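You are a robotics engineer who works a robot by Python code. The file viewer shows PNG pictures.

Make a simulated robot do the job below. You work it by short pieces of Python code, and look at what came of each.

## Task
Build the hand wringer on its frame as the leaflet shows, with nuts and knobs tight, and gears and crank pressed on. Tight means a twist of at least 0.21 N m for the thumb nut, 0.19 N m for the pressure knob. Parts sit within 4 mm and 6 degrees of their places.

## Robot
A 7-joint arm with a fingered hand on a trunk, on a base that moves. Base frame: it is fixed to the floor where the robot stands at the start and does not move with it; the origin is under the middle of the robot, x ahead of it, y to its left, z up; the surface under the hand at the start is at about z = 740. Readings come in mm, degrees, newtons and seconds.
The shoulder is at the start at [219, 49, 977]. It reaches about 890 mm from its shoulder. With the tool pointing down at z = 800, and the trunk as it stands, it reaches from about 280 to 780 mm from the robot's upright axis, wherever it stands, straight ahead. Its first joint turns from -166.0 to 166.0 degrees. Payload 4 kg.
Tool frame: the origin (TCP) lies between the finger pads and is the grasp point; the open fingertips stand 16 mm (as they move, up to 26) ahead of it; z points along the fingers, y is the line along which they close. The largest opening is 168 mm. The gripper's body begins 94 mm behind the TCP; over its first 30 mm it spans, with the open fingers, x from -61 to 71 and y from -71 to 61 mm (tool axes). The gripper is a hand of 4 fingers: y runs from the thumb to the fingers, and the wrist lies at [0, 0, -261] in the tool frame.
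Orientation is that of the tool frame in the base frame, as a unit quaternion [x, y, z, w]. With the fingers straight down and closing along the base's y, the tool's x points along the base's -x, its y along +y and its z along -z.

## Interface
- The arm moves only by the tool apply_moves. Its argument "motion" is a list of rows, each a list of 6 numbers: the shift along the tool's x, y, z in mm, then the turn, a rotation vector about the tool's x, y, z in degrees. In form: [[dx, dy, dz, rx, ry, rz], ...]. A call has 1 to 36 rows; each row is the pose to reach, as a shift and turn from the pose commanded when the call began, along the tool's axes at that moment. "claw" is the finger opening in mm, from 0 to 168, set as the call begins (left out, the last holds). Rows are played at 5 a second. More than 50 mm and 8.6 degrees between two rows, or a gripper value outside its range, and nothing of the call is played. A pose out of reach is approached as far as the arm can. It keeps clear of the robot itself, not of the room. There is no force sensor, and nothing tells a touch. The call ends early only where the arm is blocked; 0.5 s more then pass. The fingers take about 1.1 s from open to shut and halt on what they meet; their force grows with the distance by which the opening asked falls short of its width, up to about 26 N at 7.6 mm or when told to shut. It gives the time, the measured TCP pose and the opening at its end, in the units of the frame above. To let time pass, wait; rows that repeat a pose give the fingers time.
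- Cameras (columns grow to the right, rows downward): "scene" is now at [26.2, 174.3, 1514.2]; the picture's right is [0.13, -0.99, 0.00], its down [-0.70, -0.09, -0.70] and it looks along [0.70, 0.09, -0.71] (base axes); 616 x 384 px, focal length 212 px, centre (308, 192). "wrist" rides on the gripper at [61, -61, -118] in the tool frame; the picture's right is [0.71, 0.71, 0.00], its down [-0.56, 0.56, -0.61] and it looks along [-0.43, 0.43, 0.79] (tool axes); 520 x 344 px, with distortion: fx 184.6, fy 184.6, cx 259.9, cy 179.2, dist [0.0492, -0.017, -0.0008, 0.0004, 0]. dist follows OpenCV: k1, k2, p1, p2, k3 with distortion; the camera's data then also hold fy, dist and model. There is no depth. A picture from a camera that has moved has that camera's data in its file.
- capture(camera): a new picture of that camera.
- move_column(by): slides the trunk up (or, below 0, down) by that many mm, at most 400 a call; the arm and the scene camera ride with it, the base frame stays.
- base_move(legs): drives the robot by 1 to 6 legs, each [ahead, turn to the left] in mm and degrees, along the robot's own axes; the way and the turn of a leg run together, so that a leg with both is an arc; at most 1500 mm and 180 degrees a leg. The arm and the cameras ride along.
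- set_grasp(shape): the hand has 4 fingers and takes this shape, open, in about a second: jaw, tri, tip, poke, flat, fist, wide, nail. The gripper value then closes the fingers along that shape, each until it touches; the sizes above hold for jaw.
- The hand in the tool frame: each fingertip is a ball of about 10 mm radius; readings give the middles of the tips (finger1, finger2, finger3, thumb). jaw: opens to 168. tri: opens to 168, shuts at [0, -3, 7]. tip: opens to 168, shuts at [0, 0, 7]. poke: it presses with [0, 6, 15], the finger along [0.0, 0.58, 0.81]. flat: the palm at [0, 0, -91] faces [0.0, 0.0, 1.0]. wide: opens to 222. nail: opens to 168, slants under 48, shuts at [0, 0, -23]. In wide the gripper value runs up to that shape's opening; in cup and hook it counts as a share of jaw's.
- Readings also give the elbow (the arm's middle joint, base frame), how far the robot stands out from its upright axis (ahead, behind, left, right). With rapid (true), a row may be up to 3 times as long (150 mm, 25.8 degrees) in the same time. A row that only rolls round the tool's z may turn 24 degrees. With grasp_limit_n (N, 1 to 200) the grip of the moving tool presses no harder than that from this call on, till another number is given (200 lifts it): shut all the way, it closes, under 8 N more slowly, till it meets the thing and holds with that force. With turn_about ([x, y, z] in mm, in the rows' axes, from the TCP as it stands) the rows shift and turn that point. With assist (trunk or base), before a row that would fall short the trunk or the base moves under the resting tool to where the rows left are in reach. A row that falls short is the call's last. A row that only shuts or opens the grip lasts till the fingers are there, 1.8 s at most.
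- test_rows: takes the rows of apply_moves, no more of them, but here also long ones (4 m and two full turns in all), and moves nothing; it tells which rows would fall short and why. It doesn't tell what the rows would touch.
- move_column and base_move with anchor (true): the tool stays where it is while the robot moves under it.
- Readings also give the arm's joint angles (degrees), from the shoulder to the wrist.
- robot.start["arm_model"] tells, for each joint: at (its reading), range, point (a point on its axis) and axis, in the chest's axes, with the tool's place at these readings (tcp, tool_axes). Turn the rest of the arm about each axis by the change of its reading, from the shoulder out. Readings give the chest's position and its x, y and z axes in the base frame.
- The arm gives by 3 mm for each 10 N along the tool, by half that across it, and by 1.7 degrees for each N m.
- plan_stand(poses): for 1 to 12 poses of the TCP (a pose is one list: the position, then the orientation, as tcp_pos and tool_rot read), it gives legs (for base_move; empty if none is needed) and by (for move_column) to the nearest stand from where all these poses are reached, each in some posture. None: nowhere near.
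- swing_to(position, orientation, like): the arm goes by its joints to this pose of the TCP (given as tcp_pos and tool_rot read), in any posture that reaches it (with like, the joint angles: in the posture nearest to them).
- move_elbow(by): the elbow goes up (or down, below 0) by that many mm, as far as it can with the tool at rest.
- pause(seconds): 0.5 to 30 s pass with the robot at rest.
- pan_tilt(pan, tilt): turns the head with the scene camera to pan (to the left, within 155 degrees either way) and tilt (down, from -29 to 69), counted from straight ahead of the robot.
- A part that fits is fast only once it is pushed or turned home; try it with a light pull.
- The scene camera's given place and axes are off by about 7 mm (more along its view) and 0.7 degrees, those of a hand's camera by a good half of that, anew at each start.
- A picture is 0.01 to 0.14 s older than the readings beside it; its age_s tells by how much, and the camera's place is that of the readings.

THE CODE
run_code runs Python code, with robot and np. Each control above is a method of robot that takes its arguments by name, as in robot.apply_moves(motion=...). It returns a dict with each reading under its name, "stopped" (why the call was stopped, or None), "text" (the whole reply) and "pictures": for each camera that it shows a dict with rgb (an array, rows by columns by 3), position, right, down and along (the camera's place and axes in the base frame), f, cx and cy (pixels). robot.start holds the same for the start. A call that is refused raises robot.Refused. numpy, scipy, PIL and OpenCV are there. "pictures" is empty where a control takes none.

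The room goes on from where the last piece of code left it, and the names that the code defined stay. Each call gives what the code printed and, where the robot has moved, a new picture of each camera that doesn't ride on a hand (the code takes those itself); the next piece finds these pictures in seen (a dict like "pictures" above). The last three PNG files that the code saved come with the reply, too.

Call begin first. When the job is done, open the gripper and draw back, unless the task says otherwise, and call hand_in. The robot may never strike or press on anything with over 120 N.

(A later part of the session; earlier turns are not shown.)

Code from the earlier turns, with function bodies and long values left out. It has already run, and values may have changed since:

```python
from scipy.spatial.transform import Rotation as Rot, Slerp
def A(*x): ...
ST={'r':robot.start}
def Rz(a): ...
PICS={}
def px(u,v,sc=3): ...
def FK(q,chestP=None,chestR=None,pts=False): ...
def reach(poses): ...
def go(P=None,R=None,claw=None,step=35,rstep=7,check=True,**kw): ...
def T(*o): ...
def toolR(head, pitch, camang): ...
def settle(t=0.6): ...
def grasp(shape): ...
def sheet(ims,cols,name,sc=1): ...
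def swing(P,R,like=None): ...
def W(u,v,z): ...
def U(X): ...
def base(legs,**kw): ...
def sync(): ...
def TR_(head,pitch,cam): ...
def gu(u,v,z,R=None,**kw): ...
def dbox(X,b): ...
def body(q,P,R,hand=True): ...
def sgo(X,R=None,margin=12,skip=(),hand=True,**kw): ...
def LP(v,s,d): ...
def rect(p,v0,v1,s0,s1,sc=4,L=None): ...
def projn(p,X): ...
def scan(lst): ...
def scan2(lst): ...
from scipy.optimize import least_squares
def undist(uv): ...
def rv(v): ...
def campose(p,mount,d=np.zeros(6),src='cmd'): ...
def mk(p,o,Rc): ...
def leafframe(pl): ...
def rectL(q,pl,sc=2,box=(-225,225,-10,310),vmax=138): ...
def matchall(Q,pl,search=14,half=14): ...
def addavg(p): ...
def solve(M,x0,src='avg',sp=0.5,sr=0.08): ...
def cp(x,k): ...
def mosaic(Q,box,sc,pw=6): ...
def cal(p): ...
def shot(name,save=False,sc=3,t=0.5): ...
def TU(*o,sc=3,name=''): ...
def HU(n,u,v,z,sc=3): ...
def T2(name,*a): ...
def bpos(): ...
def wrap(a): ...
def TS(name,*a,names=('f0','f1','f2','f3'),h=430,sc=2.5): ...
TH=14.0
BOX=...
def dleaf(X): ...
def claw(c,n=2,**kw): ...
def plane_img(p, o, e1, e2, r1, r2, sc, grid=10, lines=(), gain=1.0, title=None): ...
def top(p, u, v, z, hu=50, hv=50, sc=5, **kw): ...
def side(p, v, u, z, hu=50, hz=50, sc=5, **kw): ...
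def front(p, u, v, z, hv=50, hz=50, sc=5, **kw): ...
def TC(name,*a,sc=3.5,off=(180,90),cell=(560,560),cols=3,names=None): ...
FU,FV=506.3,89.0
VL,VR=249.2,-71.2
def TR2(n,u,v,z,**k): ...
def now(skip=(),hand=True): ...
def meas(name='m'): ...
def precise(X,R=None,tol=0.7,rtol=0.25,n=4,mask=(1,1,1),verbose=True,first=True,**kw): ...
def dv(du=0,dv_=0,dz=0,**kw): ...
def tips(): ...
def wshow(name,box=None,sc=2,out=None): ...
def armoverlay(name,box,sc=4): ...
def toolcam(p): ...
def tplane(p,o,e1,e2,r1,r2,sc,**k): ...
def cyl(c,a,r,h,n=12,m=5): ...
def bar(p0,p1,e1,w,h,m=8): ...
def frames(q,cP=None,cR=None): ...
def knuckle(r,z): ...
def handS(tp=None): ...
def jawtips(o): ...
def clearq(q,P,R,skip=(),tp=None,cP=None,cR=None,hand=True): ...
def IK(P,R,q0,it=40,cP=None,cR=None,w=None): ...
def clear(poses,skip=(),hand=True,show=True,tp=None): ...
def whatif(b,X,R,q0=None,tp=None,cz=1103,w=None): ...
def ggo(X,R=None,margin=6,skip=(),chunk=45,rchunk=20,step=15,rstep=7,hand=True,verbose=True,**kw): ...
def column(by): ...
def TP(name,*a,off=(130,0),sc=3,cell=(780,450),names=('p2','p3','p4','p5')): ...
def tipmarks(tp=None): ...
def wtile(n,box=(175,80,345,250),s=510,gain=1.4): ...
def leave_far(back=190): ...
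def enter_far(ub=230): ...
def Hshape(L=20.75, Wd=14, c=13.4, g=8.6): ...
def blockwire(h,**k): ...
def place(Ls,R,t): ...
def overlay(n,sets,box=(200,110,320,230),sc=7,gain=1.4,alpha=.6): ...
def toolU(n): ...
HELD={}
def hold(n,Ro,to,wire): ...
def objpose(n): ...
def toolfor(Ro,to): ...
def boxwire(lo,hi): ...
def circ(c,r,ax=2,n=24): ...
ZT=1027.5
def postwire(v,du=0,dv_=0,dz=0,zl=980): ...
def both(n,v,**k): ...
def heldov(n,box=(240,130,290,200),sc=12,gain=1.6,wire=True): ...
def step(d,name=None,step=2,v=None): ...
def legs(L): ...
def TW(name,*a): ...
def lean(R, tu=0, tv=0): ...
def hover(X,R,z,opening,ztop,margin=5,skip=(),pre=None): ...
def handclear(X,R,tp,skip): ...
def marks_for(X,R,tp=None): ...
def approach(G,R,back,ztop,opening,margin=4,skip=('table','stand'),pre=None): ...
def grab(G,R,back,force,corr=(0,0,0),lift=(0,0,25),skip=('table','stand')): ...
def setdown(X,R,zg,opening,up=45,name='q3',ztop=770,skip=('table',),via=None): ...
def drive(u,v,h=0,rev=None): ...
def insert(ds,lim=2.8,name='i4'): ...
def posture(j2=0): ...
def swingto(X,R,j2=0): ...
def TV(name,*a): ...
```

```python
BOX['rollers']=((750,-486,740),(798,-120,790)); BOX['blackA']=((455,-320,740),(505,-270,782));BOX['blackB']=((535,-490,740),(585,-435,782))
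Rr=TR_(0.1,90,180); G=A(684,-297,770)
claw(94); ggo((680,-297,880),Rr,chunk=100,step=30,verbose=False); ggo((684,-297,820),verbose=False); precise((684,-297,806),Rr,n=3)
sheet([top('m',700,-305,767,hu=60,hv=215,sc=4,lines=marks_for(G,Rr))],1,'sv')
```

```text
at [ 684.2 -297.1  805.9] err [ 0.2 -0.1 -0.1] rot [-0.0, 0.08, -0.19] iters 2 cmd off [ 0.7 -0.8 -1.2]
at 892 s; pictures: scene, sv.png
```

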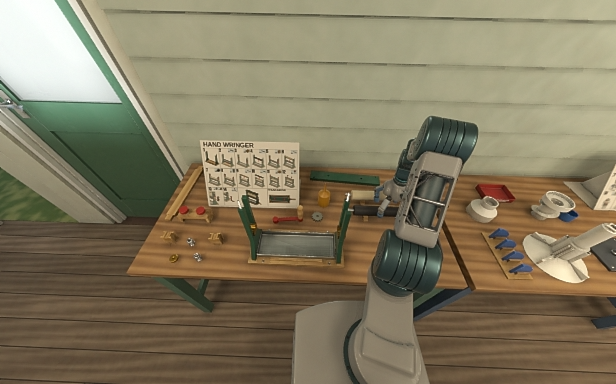

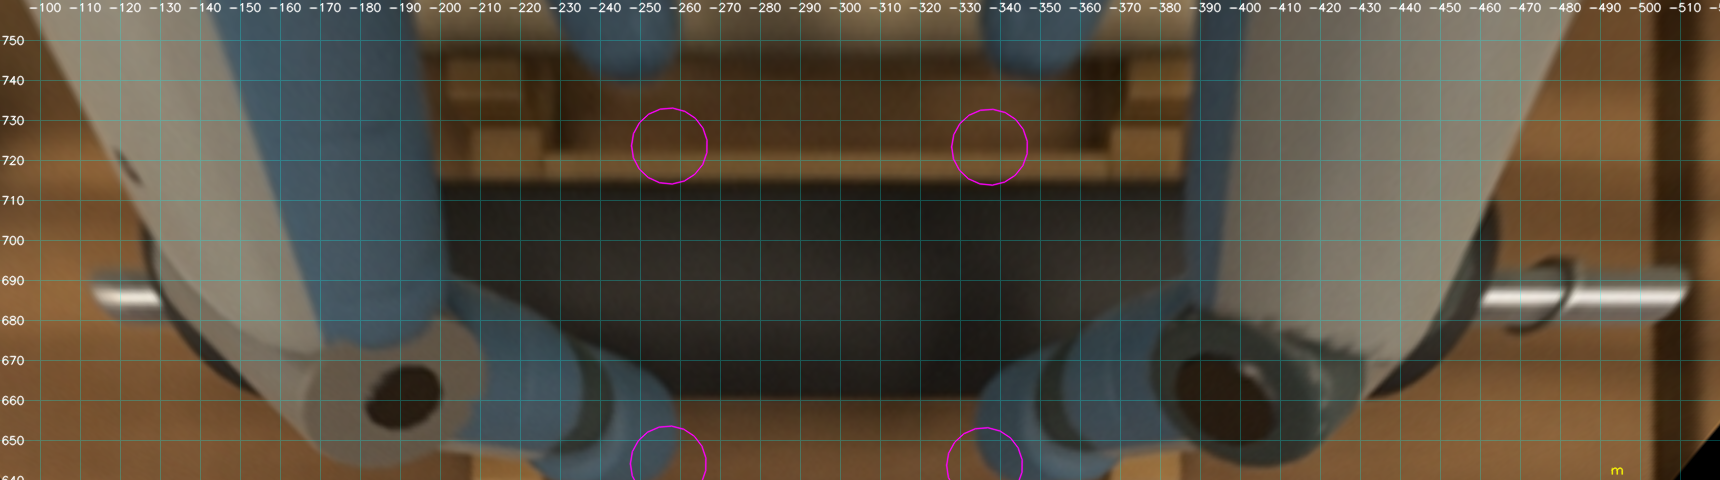

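```python
dv(0,0,-34,step=9,quiet=True); print(U(meas('q0')[0])); now(('table',))
r=claw(0,n=4,grasp_limit_n=200); print(r['grip_width'],r['fingertips']); print(U(meas('q1')[0]))
dv(0,0,40,step=6,quiet=True); print(U(meas('q2')[0]),U(ST['P']),ST['r']['grip_width'],ST['r']['fingertips'])
def cylwire(y0,y1,r,n=4):
    Ls=[circ((0,y,0),r,1) for y in(y0,y1)]; return Ls
def rollerwire(end):
    return cylwire(-145,145,23)+cylwire(145,174,5.5)+cylwire(-145,end,5.5)+cylwire(-175,-177,8)+[np.array([(0,174,0),(0,end,0)])]
hold('q1',Rz(0),(684,-296,770),rollerwire(-206))
def heldwide(n,extra=[],box=(0,90,520,230)):
    Ro,to=objpose(n); print(n,'obj',to,np.degrees(Rot.from_matrix(Ro).as_rotvec()).round(2).tolist()); return overlay(n,[(place(HELD['wire'],Ro,to),(0,255,255))]+extra,box=box,sc=3.4,gain=1.3)
sheet([heldwide('q1'),heldwide('q2')],1,'sv')
```

```text
[ 684.1 -297.8  772.1]
clear [('rollers', (9, 'tip', 0)), ('blackB', (88, 'fing', 0)), ('upR', (102, 'shoulder', 0)), ('footR', (114, 'link1', 0))] q [ 18.   3.  44. 104.   0.  32. -64.] ikerr 0.0
63.6 [[39.8, -0.3, 5.4], [-0.1, 40.2, 6.7], [-40.6, -0.1, 6.2], [0.3, -38.7, 5.4]]
[ 685.  -297.7  771.1]
[ 686.  -297.1  811.4] [ 684.7 -297.8  810.8] 63.4 [[39.8, -0.3, 5.4], [-0.1, 40.2, 6.7], [-40.6, -0.1, 6.2], [0.3, -38.7, 5.4]]
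q1 obj [ 684. -296.  770.] [0.0, 0.0, 0.0]
q2 obj [ 685.  -295.4  810.3] [-0.11, 0.02, 0.0]
at 900 s; pictures: scene, sv.png
```

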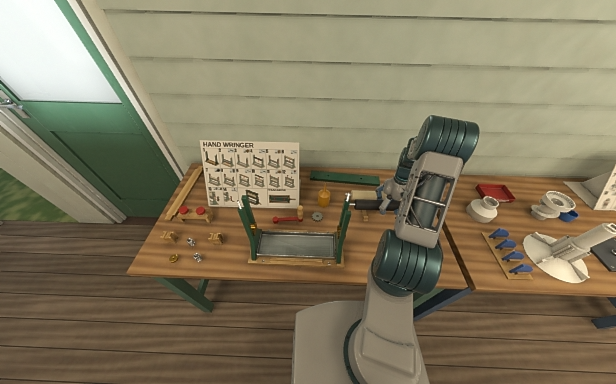

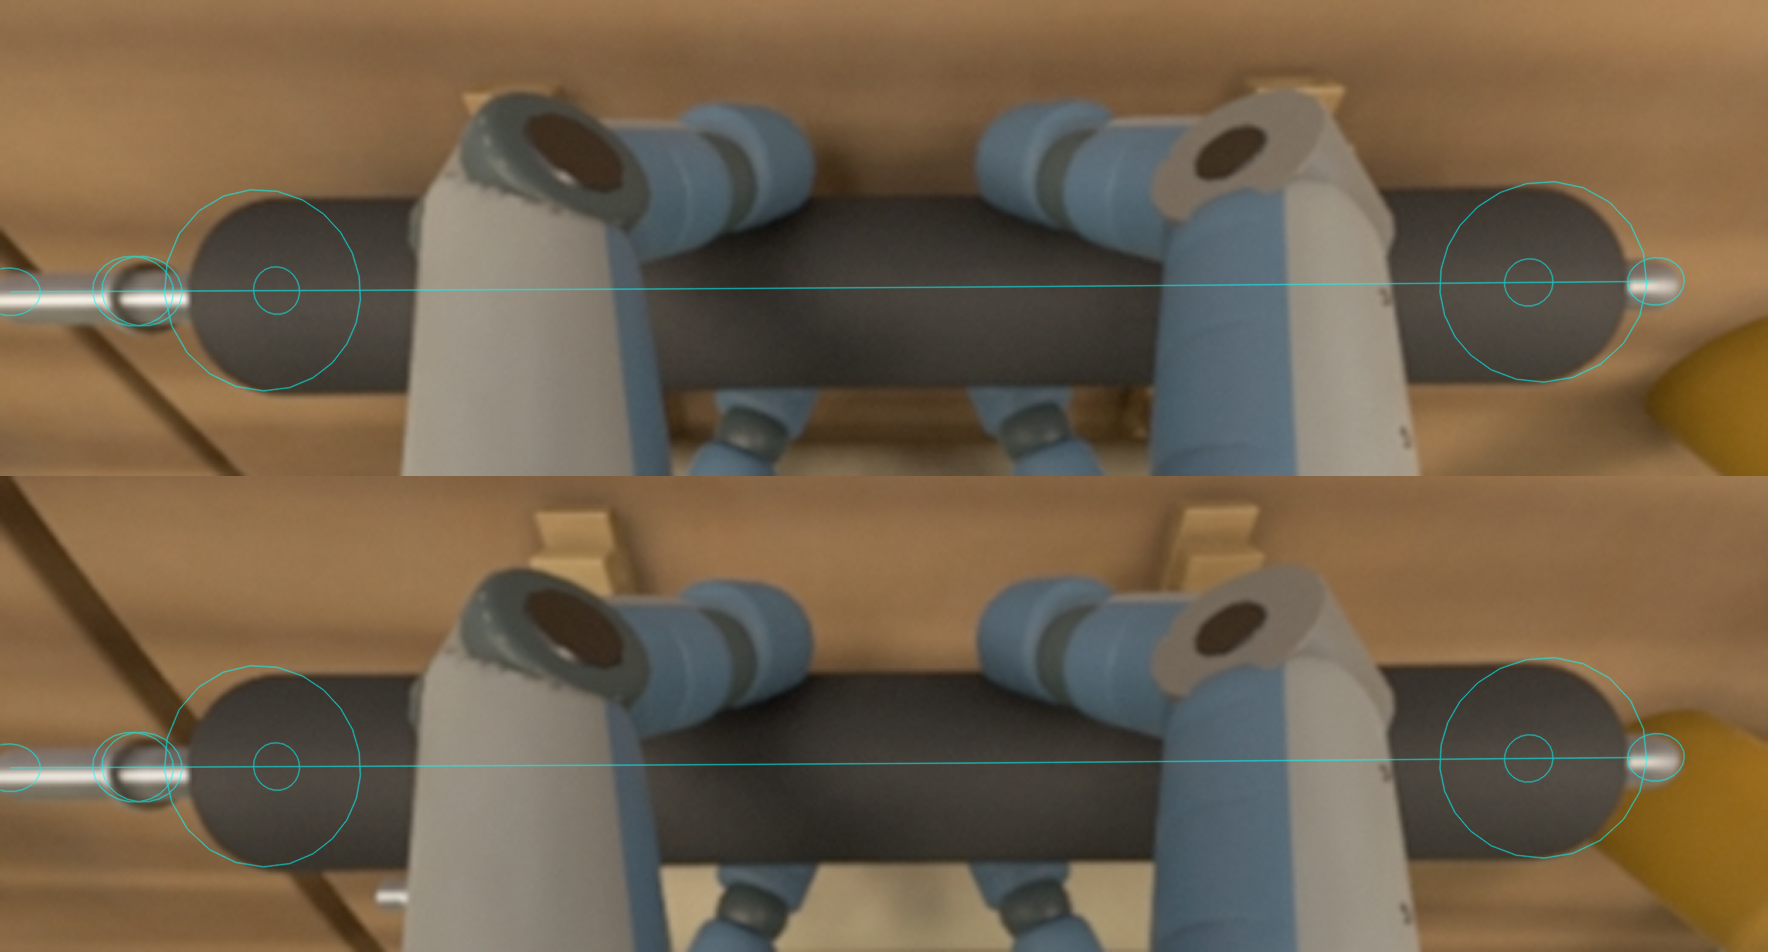

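```python
def f3(x,y,sc=3,oy=0): return (x+.5)/sc-.5,(y+.5)/sc-.5+oy
def ext(n,c,r):
    uv=projn(PICS[n],circ(c,r,1,200)@Rz(TH).T); return uv[:,0].min(),uv[:,0].max(),uv[:,1].min(),uv[:,1].max()
def res(x):
    u,z,r,vc,h,du,col,cr=x; o=[]
    a=ext('q1',(u+du-0,vc-h,z),r);b=ext('q1',(u+du,vc+h,z),r)
    o+=[a[0]-f3(189,0,3.4)[0],b[1]-f3(1628,0,3.4)[0],(a[2]+b[2])/2-f3(0,194,3.4,90)[1],(a[3]+b[3])/2-f3(0,389,3.4,90)[1]]
    c=ext('q1',(u+du,vc-col,z),cr); o+=[c[0]-f3(103,0,3.4)[0],c[3]-c[2]-72/3.4]
    a=ext('v0',(u,vc-h,z),r);b=ext('v0',(u,vc+h,z),r); o+=[a[0]-f3(122,0)[0],b[1]-f3(914,0)[0],(a[2]+b[2])/2-f3(0,65)[1],(a[3]+b[3])/2-f3(0,204)[1]]
    a=ext('v1',(u,vc-h,z),r);b=ext('v1',(u,vc+h,z),r); o+=[a[0]-f3(615,0)[0],b[1]-f3(1408,0)[0],(a[2]+b[2])/2-f3(0,513-450)[1],(a[3]+b[3])/2-f3(0,653-450)[1]]
    c=ext('v1',(u,vc-col,z),cr); o+=[(c[0]+c[1])/2-f3(552,0)[0]]
    return o+[du*.5]
s=least_squares(res,[684,770,23,-296,145,0,176,8]); print(s.x,np.round(s.fun,1))
```

```text
[ 684.7  769.5   22.4 -295.5  143.     1.   176.3    8.4] [-0.1 -0.4 -0.2 -0.6  0.2  0.1 -0.9 -0.2  0.3  0.3  1.1  0.9  0.3  0.1 -0.3  0.5]
at 900 s; pictures: none, as the robot has not moved
```

```python
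def rollerwire(end): return cylwire(-143,143,22.4)+cylwire(143,174,5.5)+cylwire(-143,end,5.5)+cylwire(-175.3,-177.3,8.4)+[np.array([(0,174,0),(0,end,0)])]
hold('q1',Rz(0.15),(685.7,-295.5,769.5),rollerwire(-206))
ggo((660,-297,950),chunk=100,step=20,verbose=False); sgo((560,-300,1110),TR_(0,84,180),step=25); sgo((FU,88,1110),step=25); now()
X,R=toolfor(Rz(0),(FU,88,1042)); precise(X,R,step=12); now()
def bearwire(z0,z1): return sum([place(blockwire(z1-z0,Wd=13.2,c=13.3,g=8.5),Rz(0),A(FU,v,z0)) for v in(VL,VR)],[])
POSTS=postwire(VL)+postwire(VR)
sheet([heldwide('m',[(POSTS,(255,0,255))],box=(0,70,520,230))],1,'sv')
```

```text
t 905.2 tcp [ 618.1 -157.  1112.3] err [ 2.2 -1.4  2.3] rot err 0.3 grip 63.6 J [26.2, 6.8, -14.8, 108.2, -21.5, 81.0, -55.1] 
t 909.0 tcp [ 468.9  209.4 1110.9] err [-1.1  1.5  0.9] rot err 0.1 grip 63.6 J [-38.7, 3.6, -21.1, 113.8, 24.8, 81.6, -33.1] 
clear [('upR', (116, 'shoulder', 0)), ('studL', (122, 'tip', 0)), ('footR', (122, 'link1', 0)), ('studR', (125, 'tip', 0))] q [-39.   4. -21. 113.  25.  82. -33.] ikerr 0.1
at [ 506.1   86.  1043.9] err [0.5 0.2 0.3] rot [-0.2, -0.06, 0.13] iters 1 cmd off [-0.9 -0.3  0.9]
clear [('studR', (95, 'fing', 0)), ('studL', (102, 'fing', 0)), ('upR', (104, 'fing', 0)), ('upL', (110, 'fing', 0))] q [-33.   5. -17. 123.   0.  73. -16.] ikerr 0.0
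m obj [ 506.8   88.2 1042.3] [-0.21, -0.01, 0.13]
at 913 s; pictures: scene, sv.png
```

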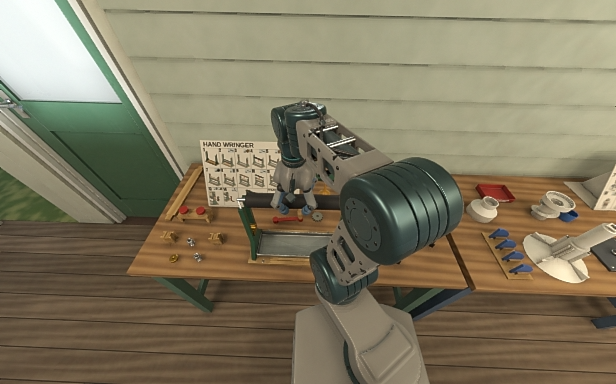

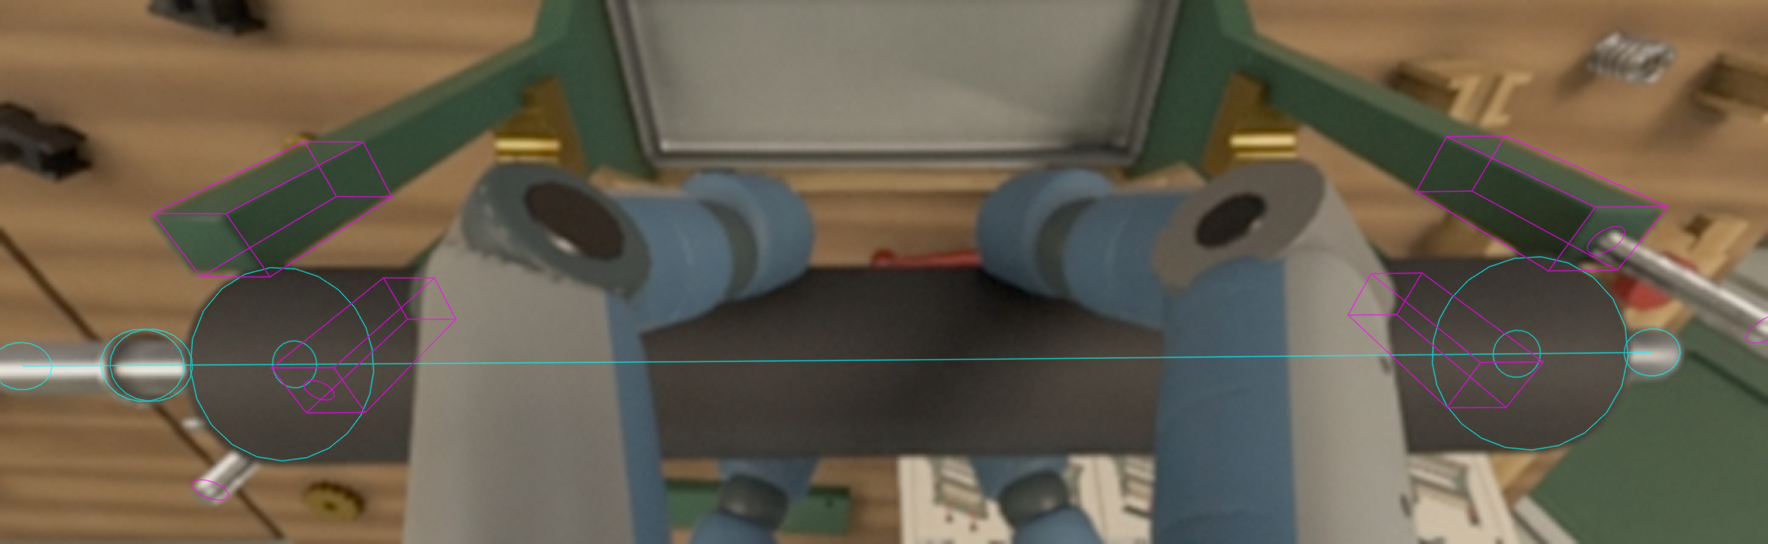

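```python
HELD['R']=HELD['R']@Rz(-0.12)
for z in (990,940):
    dv(0,0,z-objpose('m')[1][2],step=12,quiet=True); X,R=toolfor(Rz(0),(FU,88,z)); precise(X,R,first=False,n=2,tol=1); now()
X,R=toolfor(Rz(0),(FU,88,912)); dv(0,0,-28,step=8,quiet=True); precise(X,R,first=False,n=3); now()
sheet([heldwide('m',[(bearwire(864.5,888.5),(255,0,255))],box=(0,90,520,230))],1,'sv')
```

```text
at [506.2  85.6 991.9] err [ 0.7 -0.2  0.4] rot [-0.11, -0.02, 0.05] iters 0 cmd off [-0.9 -0.3  0.6]
clear [('upR', (88, 'fing', 0)), ('studR', (93, 'fing', 0)), ('upL', (96, 'fing', 0)), ('studL', (101, 'fing', 0))] q [-32.   5. -14. 131.   0.  62. -16.] ikerr 0.0
at [504.1  85.9 942.7] err [-1.5  0.1  1.1] rot [0.27, 0.1, -0.5] iters 1 cmd off [-0.6  0.2 -1.6]
clear [('upR', (87, 'fing', 0)), ('upL', (96, 'fing', 0)), ('studR', (97, 'fing', 0)), ('studL', (106, 'fing', 0))] q [-32.   5.  -9. 138.  -0.  51. -15.] ikerr 0.0
at [504.4  85.9 913.9] err [-1.2  0.1  0.4] rot [-0.23, 0.09, 0.1] iters 2 cmd off [-0.8 -0.2 -0.8]
clear [('upR', (88, 'fing', 0)), ('upL', (96, 'fing', 0)), ('studR', (105, 'lobe', 0)), ('footR', (109, 'link1', 0))] q [-32.   5.  -4. 140.   0.  45. -16.] ikerr 0.0
m obj [505.1  88.1 912.4] [-0.2, 0.15, 0.1]
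at 923 s; pictures: scene, sv.png
```

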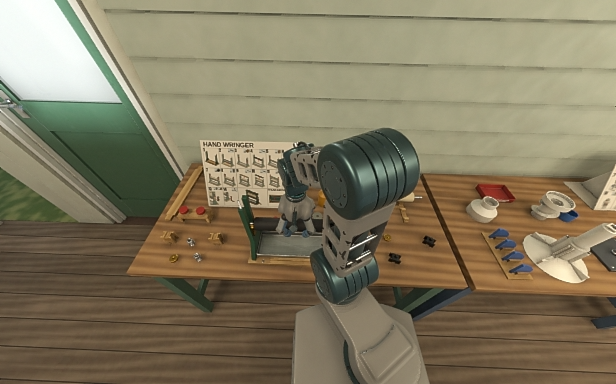

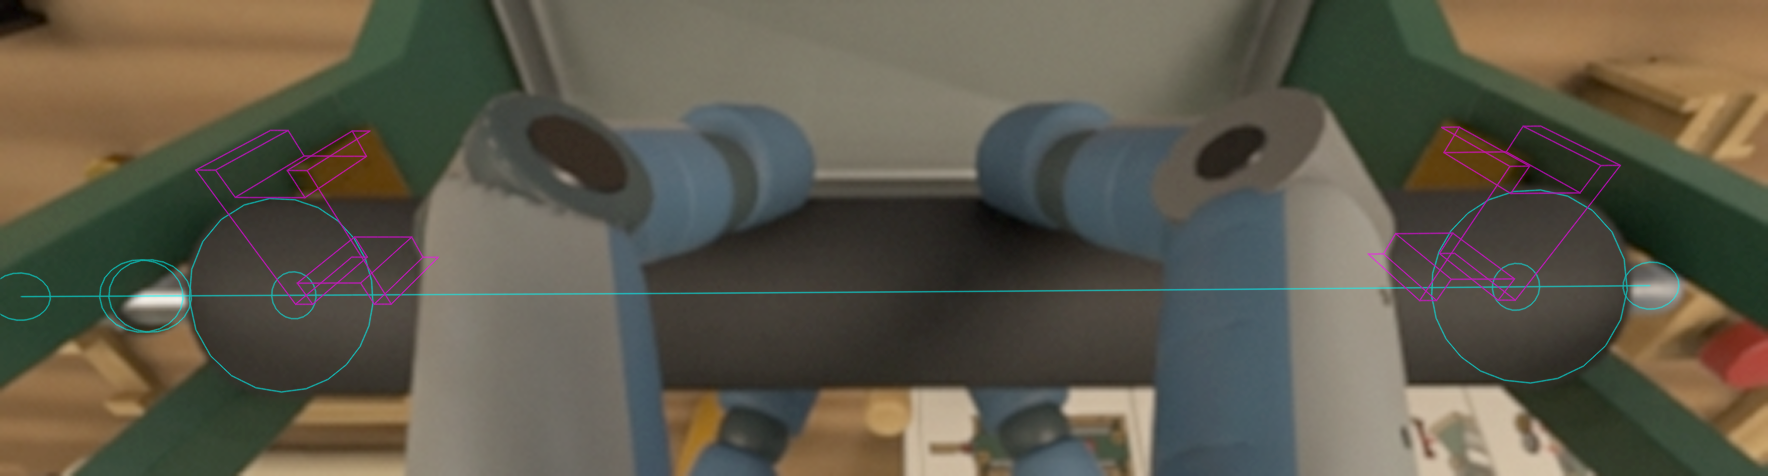

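```python
step((0.6,0,-16),'i0',5)
for k in range(6):
    P=step((0,0,-2.5),'i1',1.3)
    if U(P-ST['P'])[2]>3.3: break
```

```text
meas [505.6  86.7 897.5] meas-cmd [0.2 1.2 0.7] obj [506.4  88.9 895.9] grip 63.1
meas [505.   86.4 893.9] meas-cmd [-0.4  0.9 -0.3] obj [505.7  88.6 892.3] grip 63.1
meas [504.2  85.8 891.6] meas-cmd [-1.2  0.3 -0.2] obj [504.9  88.  890. ] grip 63.1
meas [505.8  85.7 889.2] meas-cmd [ 0.4  0.1 -0.1] obj [506.6  87.9 887.6] grip 63.1
meas [506.   85.9 888.8] meas-cmd [0.6 0.3 2. ] obj [506.8  88.1 887.2] grip 63.1
meas [505.6  86.2 887.3] meas-cmd [0.2 0.6 3. ] obj [506.4  88.4 885.7] grip 63.2
meas [505.2  86.  887.8] meas-cmd [-0.2  0.4  6. ] obj [506.   88.2 886.2] grip 63.2
at 934 s; pictures: scene
```

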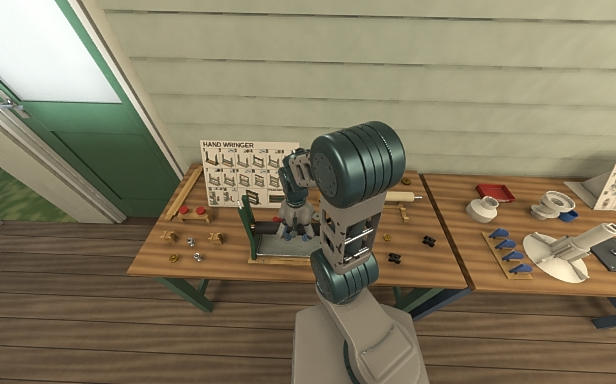

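```python
dv(0,0,5,step=2,quiet=True); claw(75,n=3); claw(100,n=3); HELD.clear(); dv(0,0,70,step=15,quiet=True); claw(4)
ggo((530,89,1120),TR_(0,84,180),chunk=100,step=30,verbose=False)
sgo((575,-60,1105),TR_(0,86,180),quiet=True); shot('e0')
sgo((480,-140,1105),TR_(0,86,200),quiet=True); ggo((545,-150,950),TR_(0,90,220),chunk=80,step=25); shot('e1')
sheet([top('e1',506,-75,886.5,45,60,7,gain=1.4),top('e0',506,-75,886.5,45,60,7,gain=1.4)],2,'sv')
```

```text
clear [('upR', (16, 'fing', 0)), ('studR', (22, 'lobe', 0)), ('footR', (104, 'link1', 0)), ('table', (126, 'chest', 0))] q [ 12. -11. -12. 139.  -0.  53. -85.] ikerr 0.0
at 955 s; pictures: scene, sv.png
```

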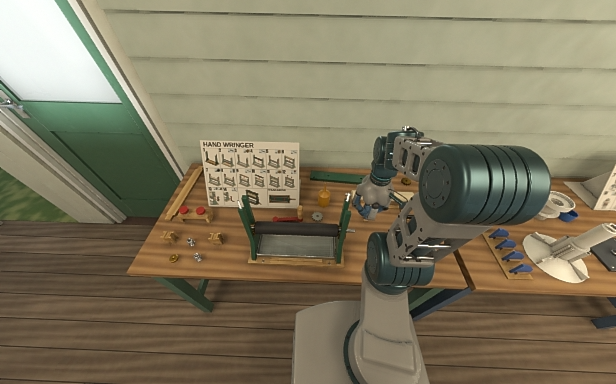

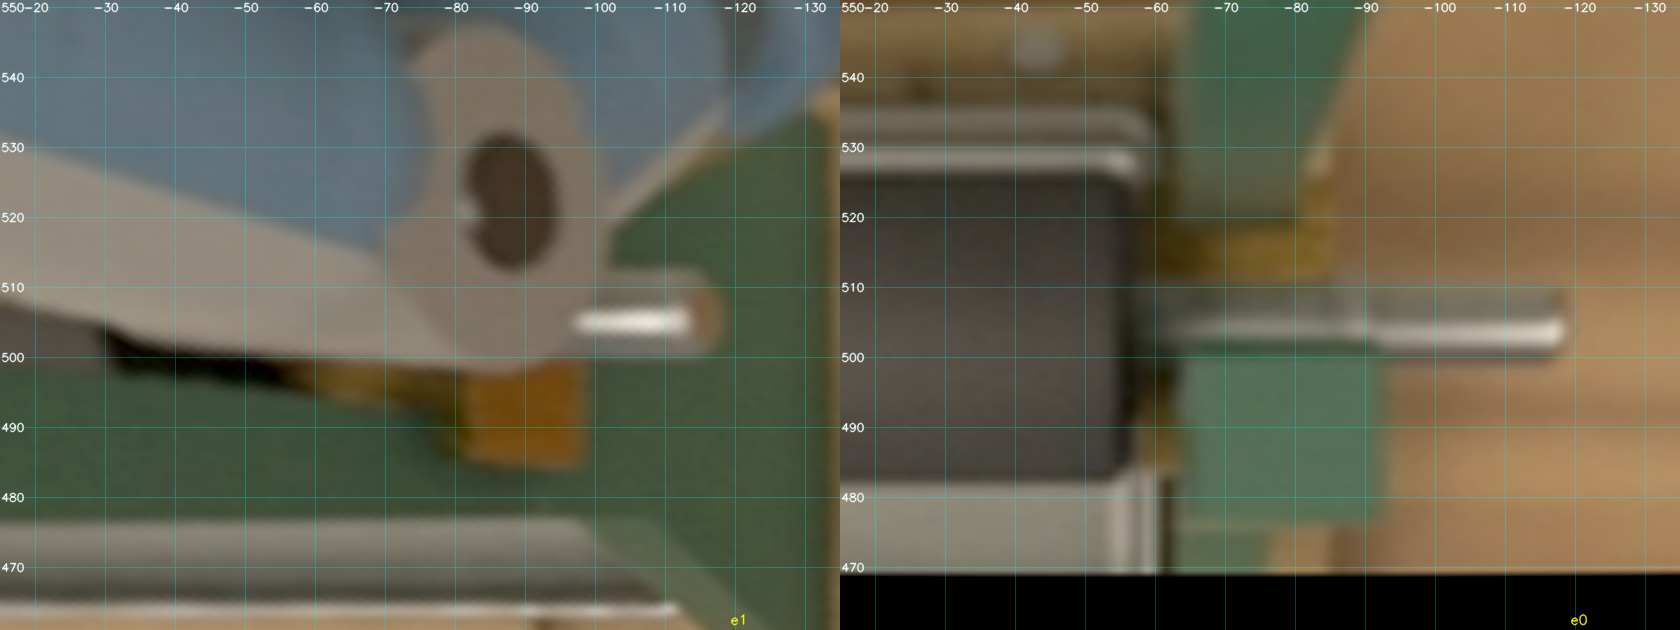

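```python
BOX['roller1']=((484,-56,864),(529,234,909)); BOX['shaft1']=((500,-118,880),(512,-56,893))
ggo((520,-170,1000),TR_(0,88,200),chunk=80,step=25,verbose=False); sgo((530,-150,1120),TR_(0,80,180),quiet=True)
legs([[-70,0]]); drive(30,230,0,rev=False)
swingto((480,400,1110),TR_(10,80,120))
Rw=TR_(0,90,92); G=A(522.5,419.5,785)
sgo((515,420,950),Rw,quiet=True)
approach(G,Rw,30,787,54,skip=('table','woodA'),pre=(522,420,860))
```

```text
base [123.0, -99.2, 15.6] -> [58.9, -116.8, 15.3] None stands out [480.0, 262.0, 267.0, 267.0]
t 959.9 tcp [ 483.8  -35.6 1116.1] err [ 0.7 -1.1 -0.9] rot err 0.0 grip 7.4 J [7.8, 0.1, -34.9, 122.5, -8.8, 82.3, -42.5] 
stand [  28.8 -127.6    1.3]
t 971.1 tcp [ 403.2  291.6 1115.4] err [ 0.7  0.7 -0.3] rot err 0.2 grip 7.4 J [7.3, 0.6, -34.8, 122.6, -8.2, 82.2, -43.0] 
stand [ 30.  230.2  -0.8]
like [-30.   0. -22. 115.  14.  77.  19.] 0.0 clear 34
t 972.8 tcp [ 369.8  503.5 1109.7] err [ 0.8 -0.7 -0.3] rot err 0.2 grip 7.4 J [-28.6, -1.0, -22.3, 115.4, 13.9, 77.1, 19.8] 
at [522.2 419.2 815.1] err [-0.3 -0.3  0.1] rot [-0.1, -0.05, 0.14] iters 2 cmd off [-1.6 -0.3  0.1]
clear [('springB', (45, 'tip', 0)), ('knobs', (50, 'tip', 0)), ('springA', (64, 'tip', 0)), ('upL', (101, 'fing', 0))] q [-30.   7.  25. 127.   0.  28.  65.] ikerr 0.0
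at 982 s; pictures: scene, sv.png
```

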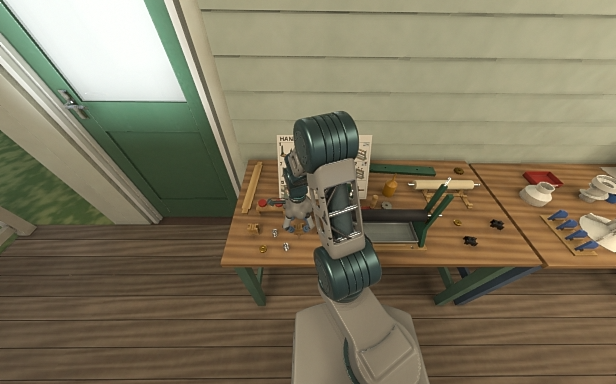

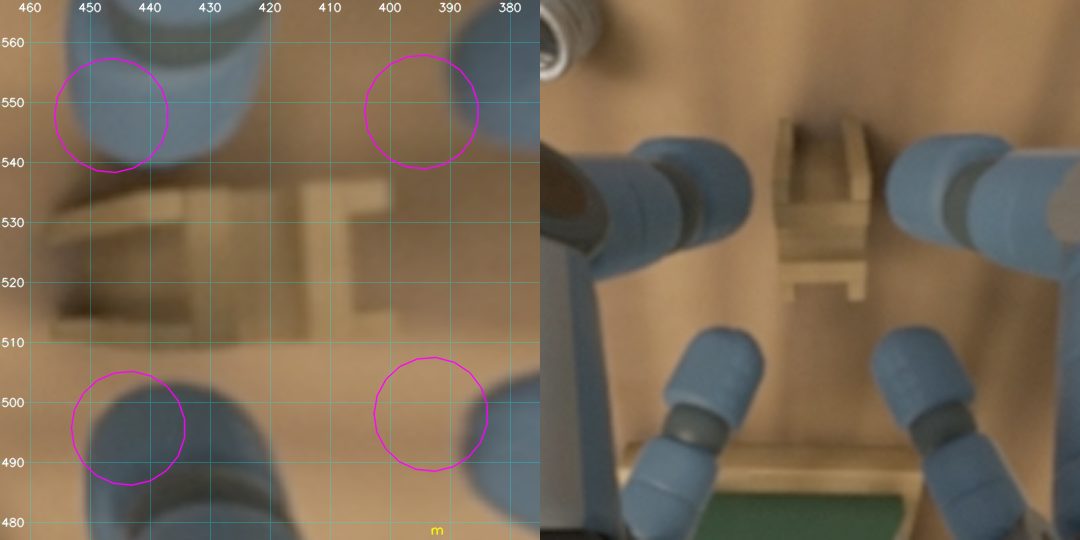

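```python
def grabblock(G,R,back,close=36,force=14):
    dv(0,0,-back,step=7,quiet=True); precise(G,R,first=False,n=3,tol=0.5); shot('q0',t=0)
    r=claw(close,n=5,grasp_limit_n=force); print(r['grip_width'],r['fingertips']); meas('q1')
    dv(0,0,25,step=6,quiet=True); meas('q2'); print(ST['r']['grip_width'],ST['r']['fingertips'])
G=A(523,419.6,785); grabblock(G,Rw,30)
WOOD=blockwire(45,Wd=13.2,c=13.3,g=8.5)
hold('q1',Rz(92),(523,419.6,741),WOOD)
sheet([heldov(n,box=(235,122,290,200),sc=10) for n in('q0','q1','q2')],3,'sv')
```

```text
at [523.7 418.3 785.9] err [ 0.7 -1.3  0.9] rot [0.15, -0.0, -0.04] iters 2 cmd off [-0.2  0.1 -0.3]
42.7 [[29.1, 0.2, 6.3], [-0.4, 27.7, 4.8], [-28.1, 0.5, 6.0], [-0.1, -28.4, 4.6]]
42.7 [[29.1, 0.2, 6.3], [-0.4, 27.7, 4.8], [-28.1, 0.5, 6.0], [-0.1, -28.4, 4.6]]
at 990 s; pictures: scene, sv.png
```

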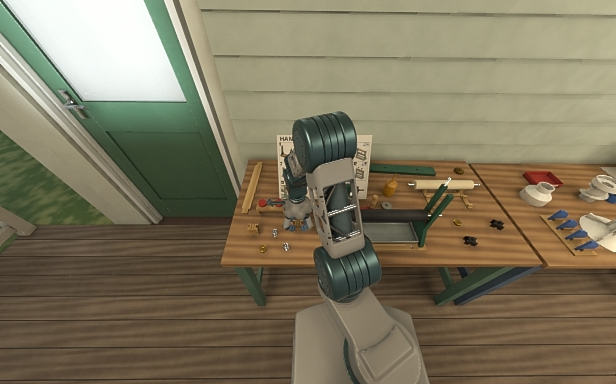

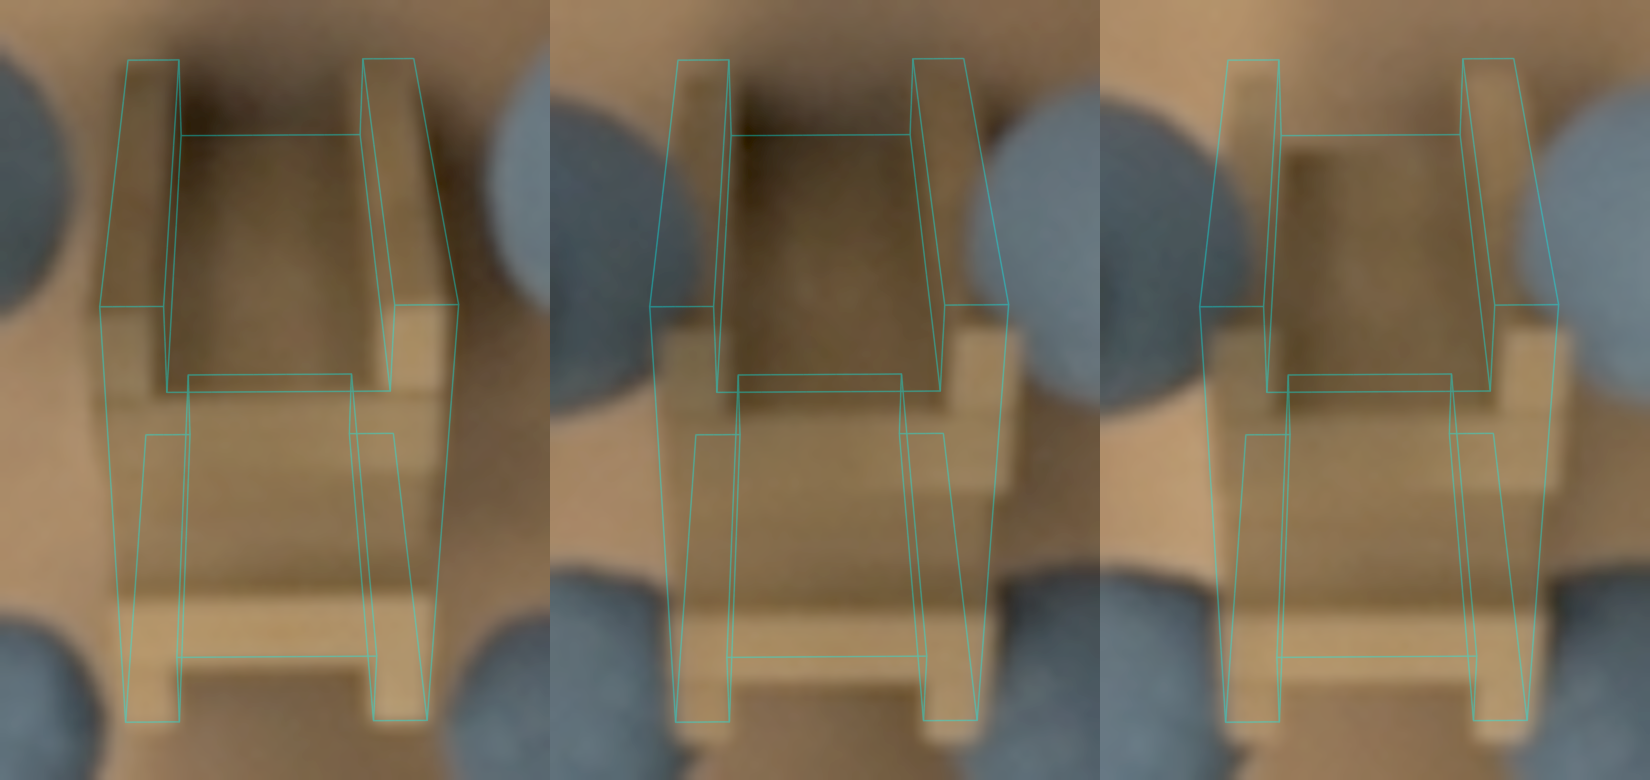

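```python
def fitheld(n,pts,box,sc,ox=0,sp=(3,3,1.2),sr=(2,2,4)):
    P,R=toolU(n); Xm=np.array([p for p,_ in pts],float); uv=np.array([((x-ox+.5)/sc-.5+box[0],(y+.5)/sc-.5+box[1]) for _,(x,y) in pts])
    def pose(x): return HELD['R']@rv(x[3:]),HELD['t']+HELD['R']@x[:3]
    def f(x):
        Rr,t=pose(x); Y=(Xm@Rr.T+t)@R.T+P; return np.r_[((projn(PICS[n],Y@Rz(TH).T)-uv)/0.4).ravel(),x[:3]/A(sp),x[3:]/A(sr)]
    s=least_squares(f,np.zeros(6)); print('fit',s.x.round(2).tolist(),'rms px %.2f'%(0.4*np.sqrt(np.mean(s.fun[:-6]**2)))); HELD['R'],HELD['t']=pose(s.x)
h=45
fitheld('q2',[((13.3,8.5,h),(1283,410)),((13.3,-8.5,h),(1500,412)),((20.75,-13.2,h),(1572,329)),((20.75,-8.5,h),(1505,328)),((20.75,8.5,h),(1279,328)),((20.75,13.2,h),(1213,330)),((-13.3,8.5,h),(1279,683)),((-13.3,-8.5,h),(1473,685)),((-20.75,10.85,h),(1250,742)),((-20.75,-10.85,h),(1500,744)),((13.3,8.5,0),(1287,150)),((20.75,10.85,0),(1255,73)),((20.75,-10.85,0),(1490,72))],(235,122),10,1100)
del BOX['woodA']
ggo((515,420,950),chunk=100,step=30,verbose=False); sgo((490,380,1135),TR_(10,82,120),quiet=True)
X,R=toolfor(Rz(180),(FU,VR,1085)); sgo((480,100,1135),TR_(0,82,170),quiet=True); sgo(X,R,quiet=True); now()
X,R=toolfor(Rz(180),(FU,VR,ZT+8)); precise(X,R,step=12)
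def both(n,v,box=(210,100,310,215),**k):
    Ro,to=objpose(n); print('obj',to,'rot',np.degrees(Rot.from_matrix(Ro@Rz(180)).as_rotvec()).round(2).tolist())
    return overlay(n,[(place(HELD['wire'],Ro,to),(0,255,255)),(postwire(v,**k),(255,0,255))],box=box)
sheet([both('m',VR),overlay('m',[],box=(210,100,310,215))],2,'sv')
```

```text
fit [-0.82, 0.18, 1.79, 0.83, -0.09, -1.48] rms px 0.32
clear [('studR', (52, 'tip', 0)), ('upR', (86, 'tip', 0)), ('table', (186, 'chest', 0)), ('roller1', (205, 'tip', 0))] q [ 88. -72.  30.  47.   3. 103. -67.] ikerr 0.0
at [ 505.9  -70.6 1078.7] err [-0.8  0.4  0.2] rot [-0.19, 0.4, 0.44] iters 3 cmd off [-1.2 -1.  -0.6]
obj [ 505.1  -70.9 1035.7] rot [-0.09, 0.43, 0.44]
at 1006 s; pictures: scene, sv.png
```

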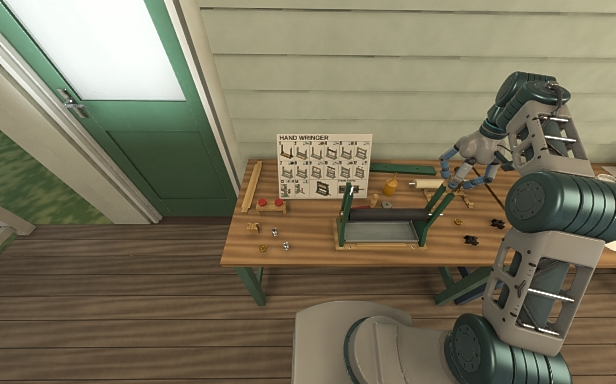

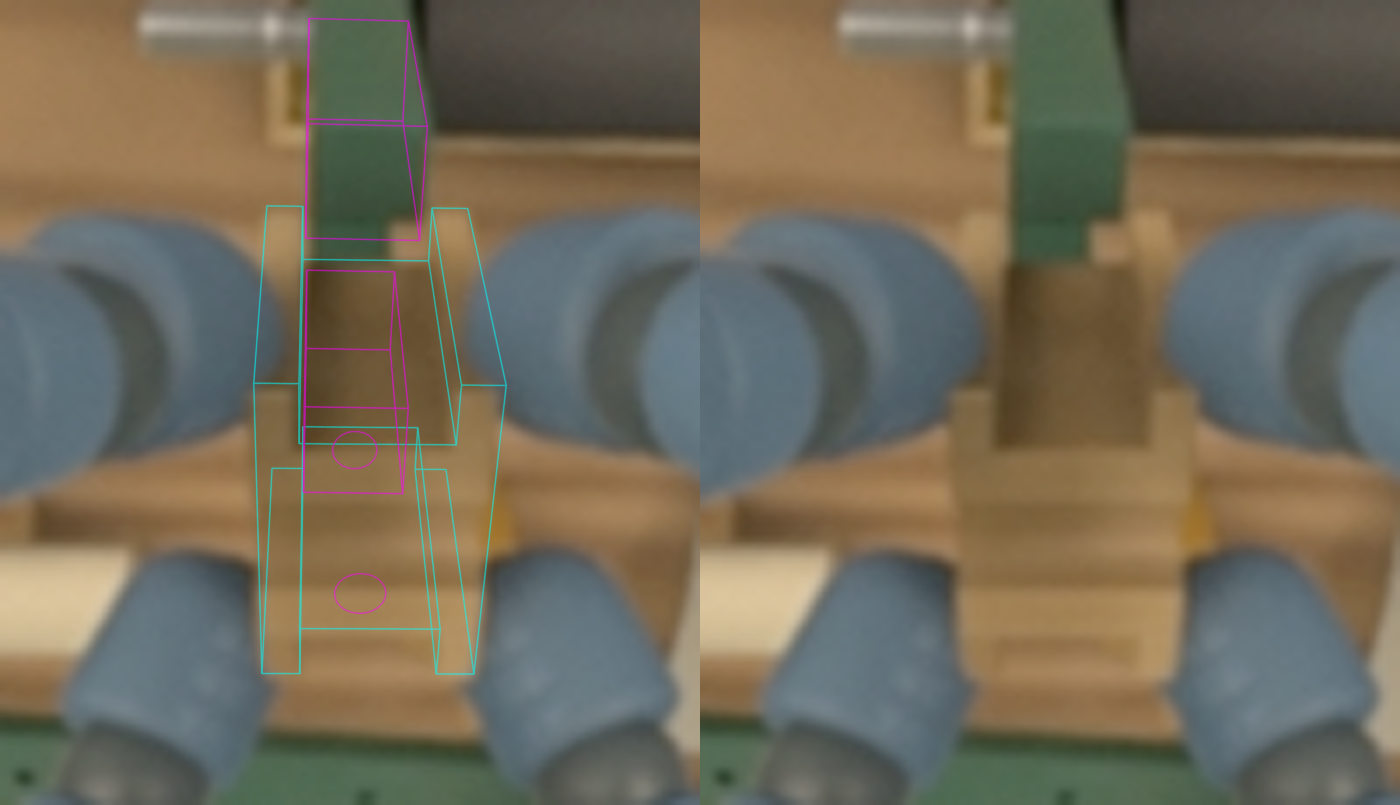

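```python
fitheld('m',[((13.3,8.5,h),(995,449)),((13.3,-8.5,h),(1152,449)),((20.75,-13.2,h),(1199,392)),((20.75,-8.5,h),(1156,391)),((20.75,8.5,h),(993,391)),((20.75,13.2,h),(950,391)),((-13.3,8.5,h),(996,636)),((-13.3,-8.5,h),(1139,637)),((13.3,8.5,0),(1006,262)),((13.3,-8.5,0),(1132,263)),((20.75,10.85,0),(985,213)),((20.75,-10.85,0),(1153,212))],(210,100),7,700,sp=(2,2,.5),sr=(2,1,2))
def toward(to,Ro=Rz(180),n='m',name='i0'):
    # one relative correction from the last measured picture n
    X,R=toolfor(Ro,to); Pm,Rm=PICS[n]['avg']; go(ST['P']+W(*X)-Pm,R@Rm.T@ST['R'],step=3,rstep=1,quiet=True,check=False); meas(name)
toward((FU,VR+0.3,ZT+3))
sheet([both('i0',VR),overlay('i0',[],box=(210,100,310,215))],2,'sv')
```

```text
fit [-0.52, -0.54, 0.29, -1.06, -0.17, 0.7] rms px 0.21
obj [ 506.4  -70.4 1029.7] rot [0.5, -0.17, -0.17]
at 1007 s; pictures: scene, sv.png
```

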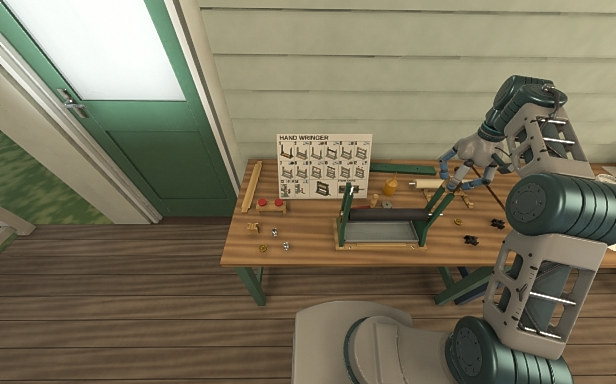

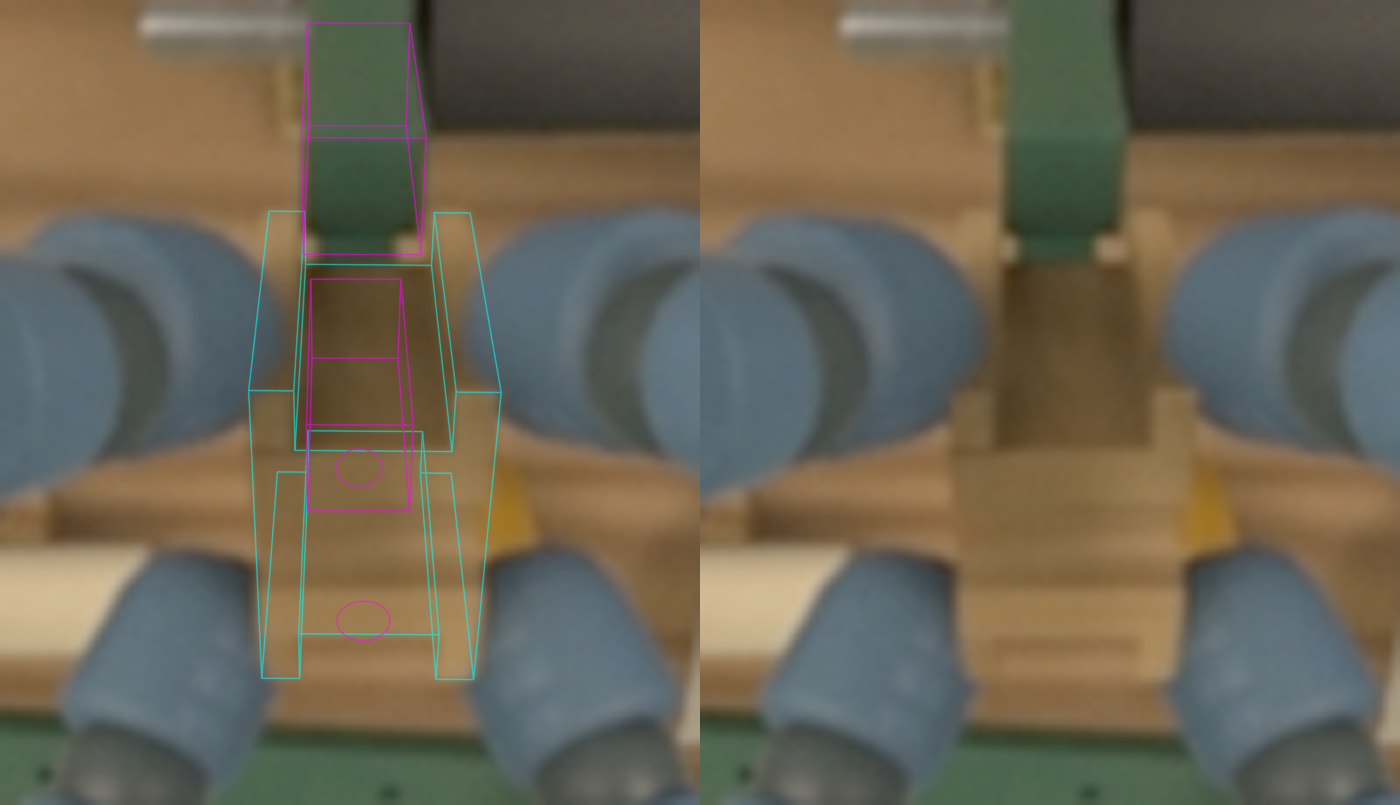

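```python
dv(0,-0.45,0,quiet=True,check=False)
ok=insert([-5,-5,-6])
sheet([both('i4',VR),overlay('i4',[],box=(210,100,310,215))],2,'sv')
```

```text
meas [ 505.6  -70.5 1067.5] meas-cmd [-0.1  1.7 -0. ] obj [ 505.9  -70.7 1024.7] grip 43.0
meas [ 505.6  -71.  1062.2] meas-cmd [-0.1  1.2 -0.2] obj [ 505.9  -71.2 1019.5] grip 43.2
meas [ 505.9  -71.2 1055.7] meas-cmd [ 0.2  1.  -0.7] obj [ 506.1  -71.4 1013. ] grip 43.1
obj [ 506.1  -71.4 1013. ] rot [0.46, -0.05, -0.25]
at 1014 s; pictures: scene, sv.png
```

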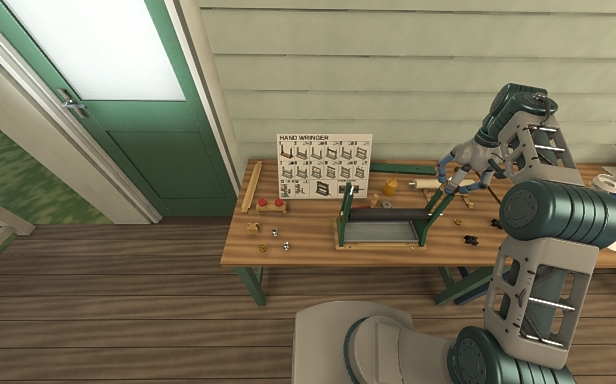

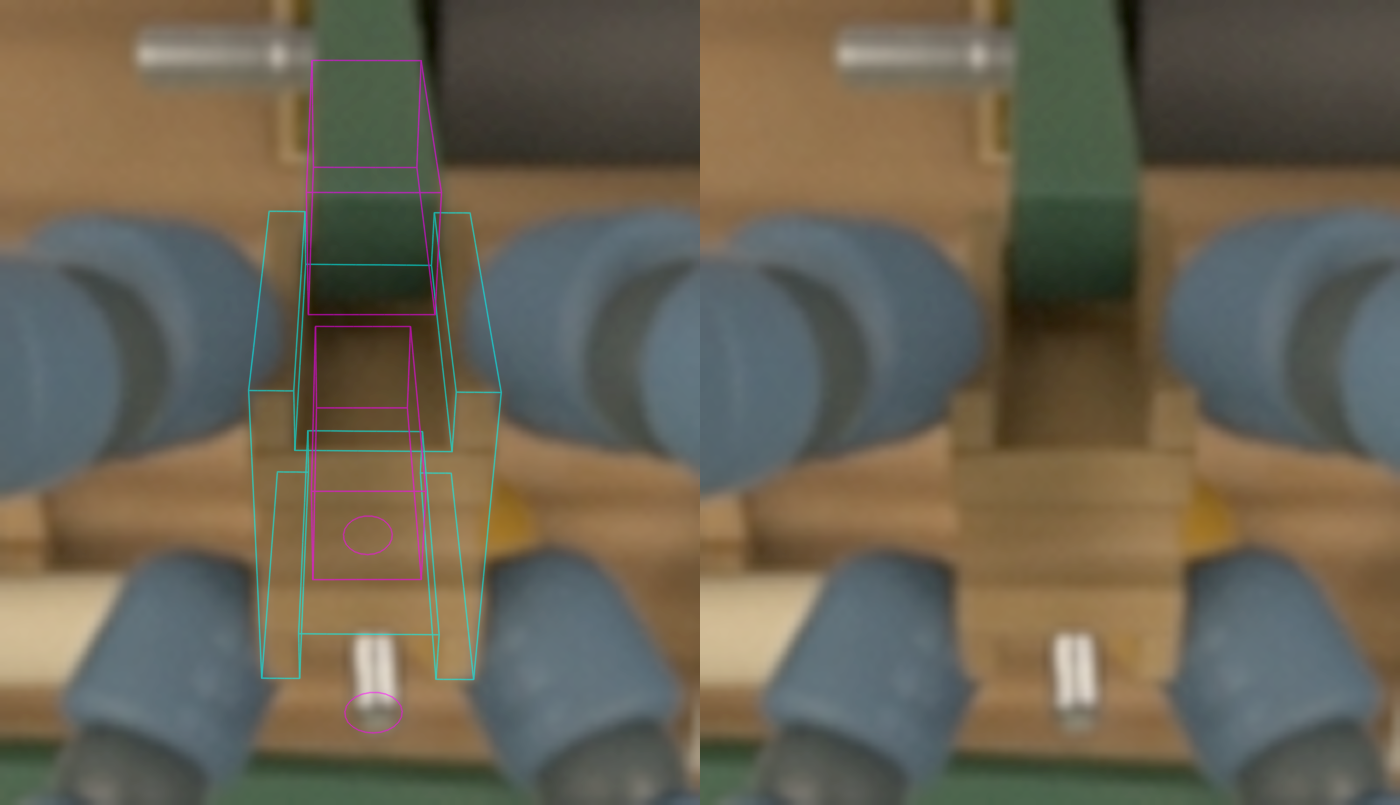

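```python
ok=insert([-15,-20,-20,-20],lim=3.5)
if ok:
    claw(60,n=4); settle(1.0); HELD.clear(); dv(0,0,130,step=20,quiet=True); claw(54)
    sgo((480,60,1125),TR_(0,82,180),quiet=True); swingto((480,300,1120),TR_(10,80,140))
    Rw=TR_(0,90,90); G=A(521.3,608.6,785)
    sgo((500,520,1000),TR_(20,86,75),quiet=True)
    approach(G,Rw,30,786,54,skip=('table','woodB'),pre=(520,605,870))
```

```text
meas [ 505.5  -71.2 1041.4] meas-cmd [-0.2  1.  -0. ] obj [505.8 -71.4 998.7] grip 43.1
meas [ 504.9  -70.7 1021.1] meas-cmd [-0.8  1.5 -0.4] obj [505.2 -70.9 978.4] grip 43.1
meas [ 504.9  -70.9 1001.1] meas-cmd [-0.8  1.3 -0.3] obj [505.2 -71.1 958.4] grip 43.2
meas [505.2 -70.5 982.4] meas-cmd [-0.5  1.7  1. ] obj [505.6 -70.6 939.7] grip 43.1
like [-12.   0. -30. 119.   1.  80.  -5.] 0.1 clear 41
t 1033.0 tcp [ 394.4  407.7 1119.9] err [ 1.2  0.5 -0.1] rot err 0.3 grip 54.1 J [-12.3, -0.3, -29.7, 119.7, 2.7, 79.8, -6.1] 
at [521.1 609.2 814.2] err [-0.2  0.6 -0.8] rot [0.15, -0.12, -0.08] iters 2 cmd off [-1.8  1.6  0.5]
clear [('knobs', (47, 'tip', 0)), ('springA', (55, 'tip', 0)), ('nutB', (57, 'tip', 0)), ('bar', (73, 'tip', 0))] q [-45.   3.  41.  99.  -0.  40.  86.] ikerr 0.0
at 1043 s; pictures: scene, sv.png
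```

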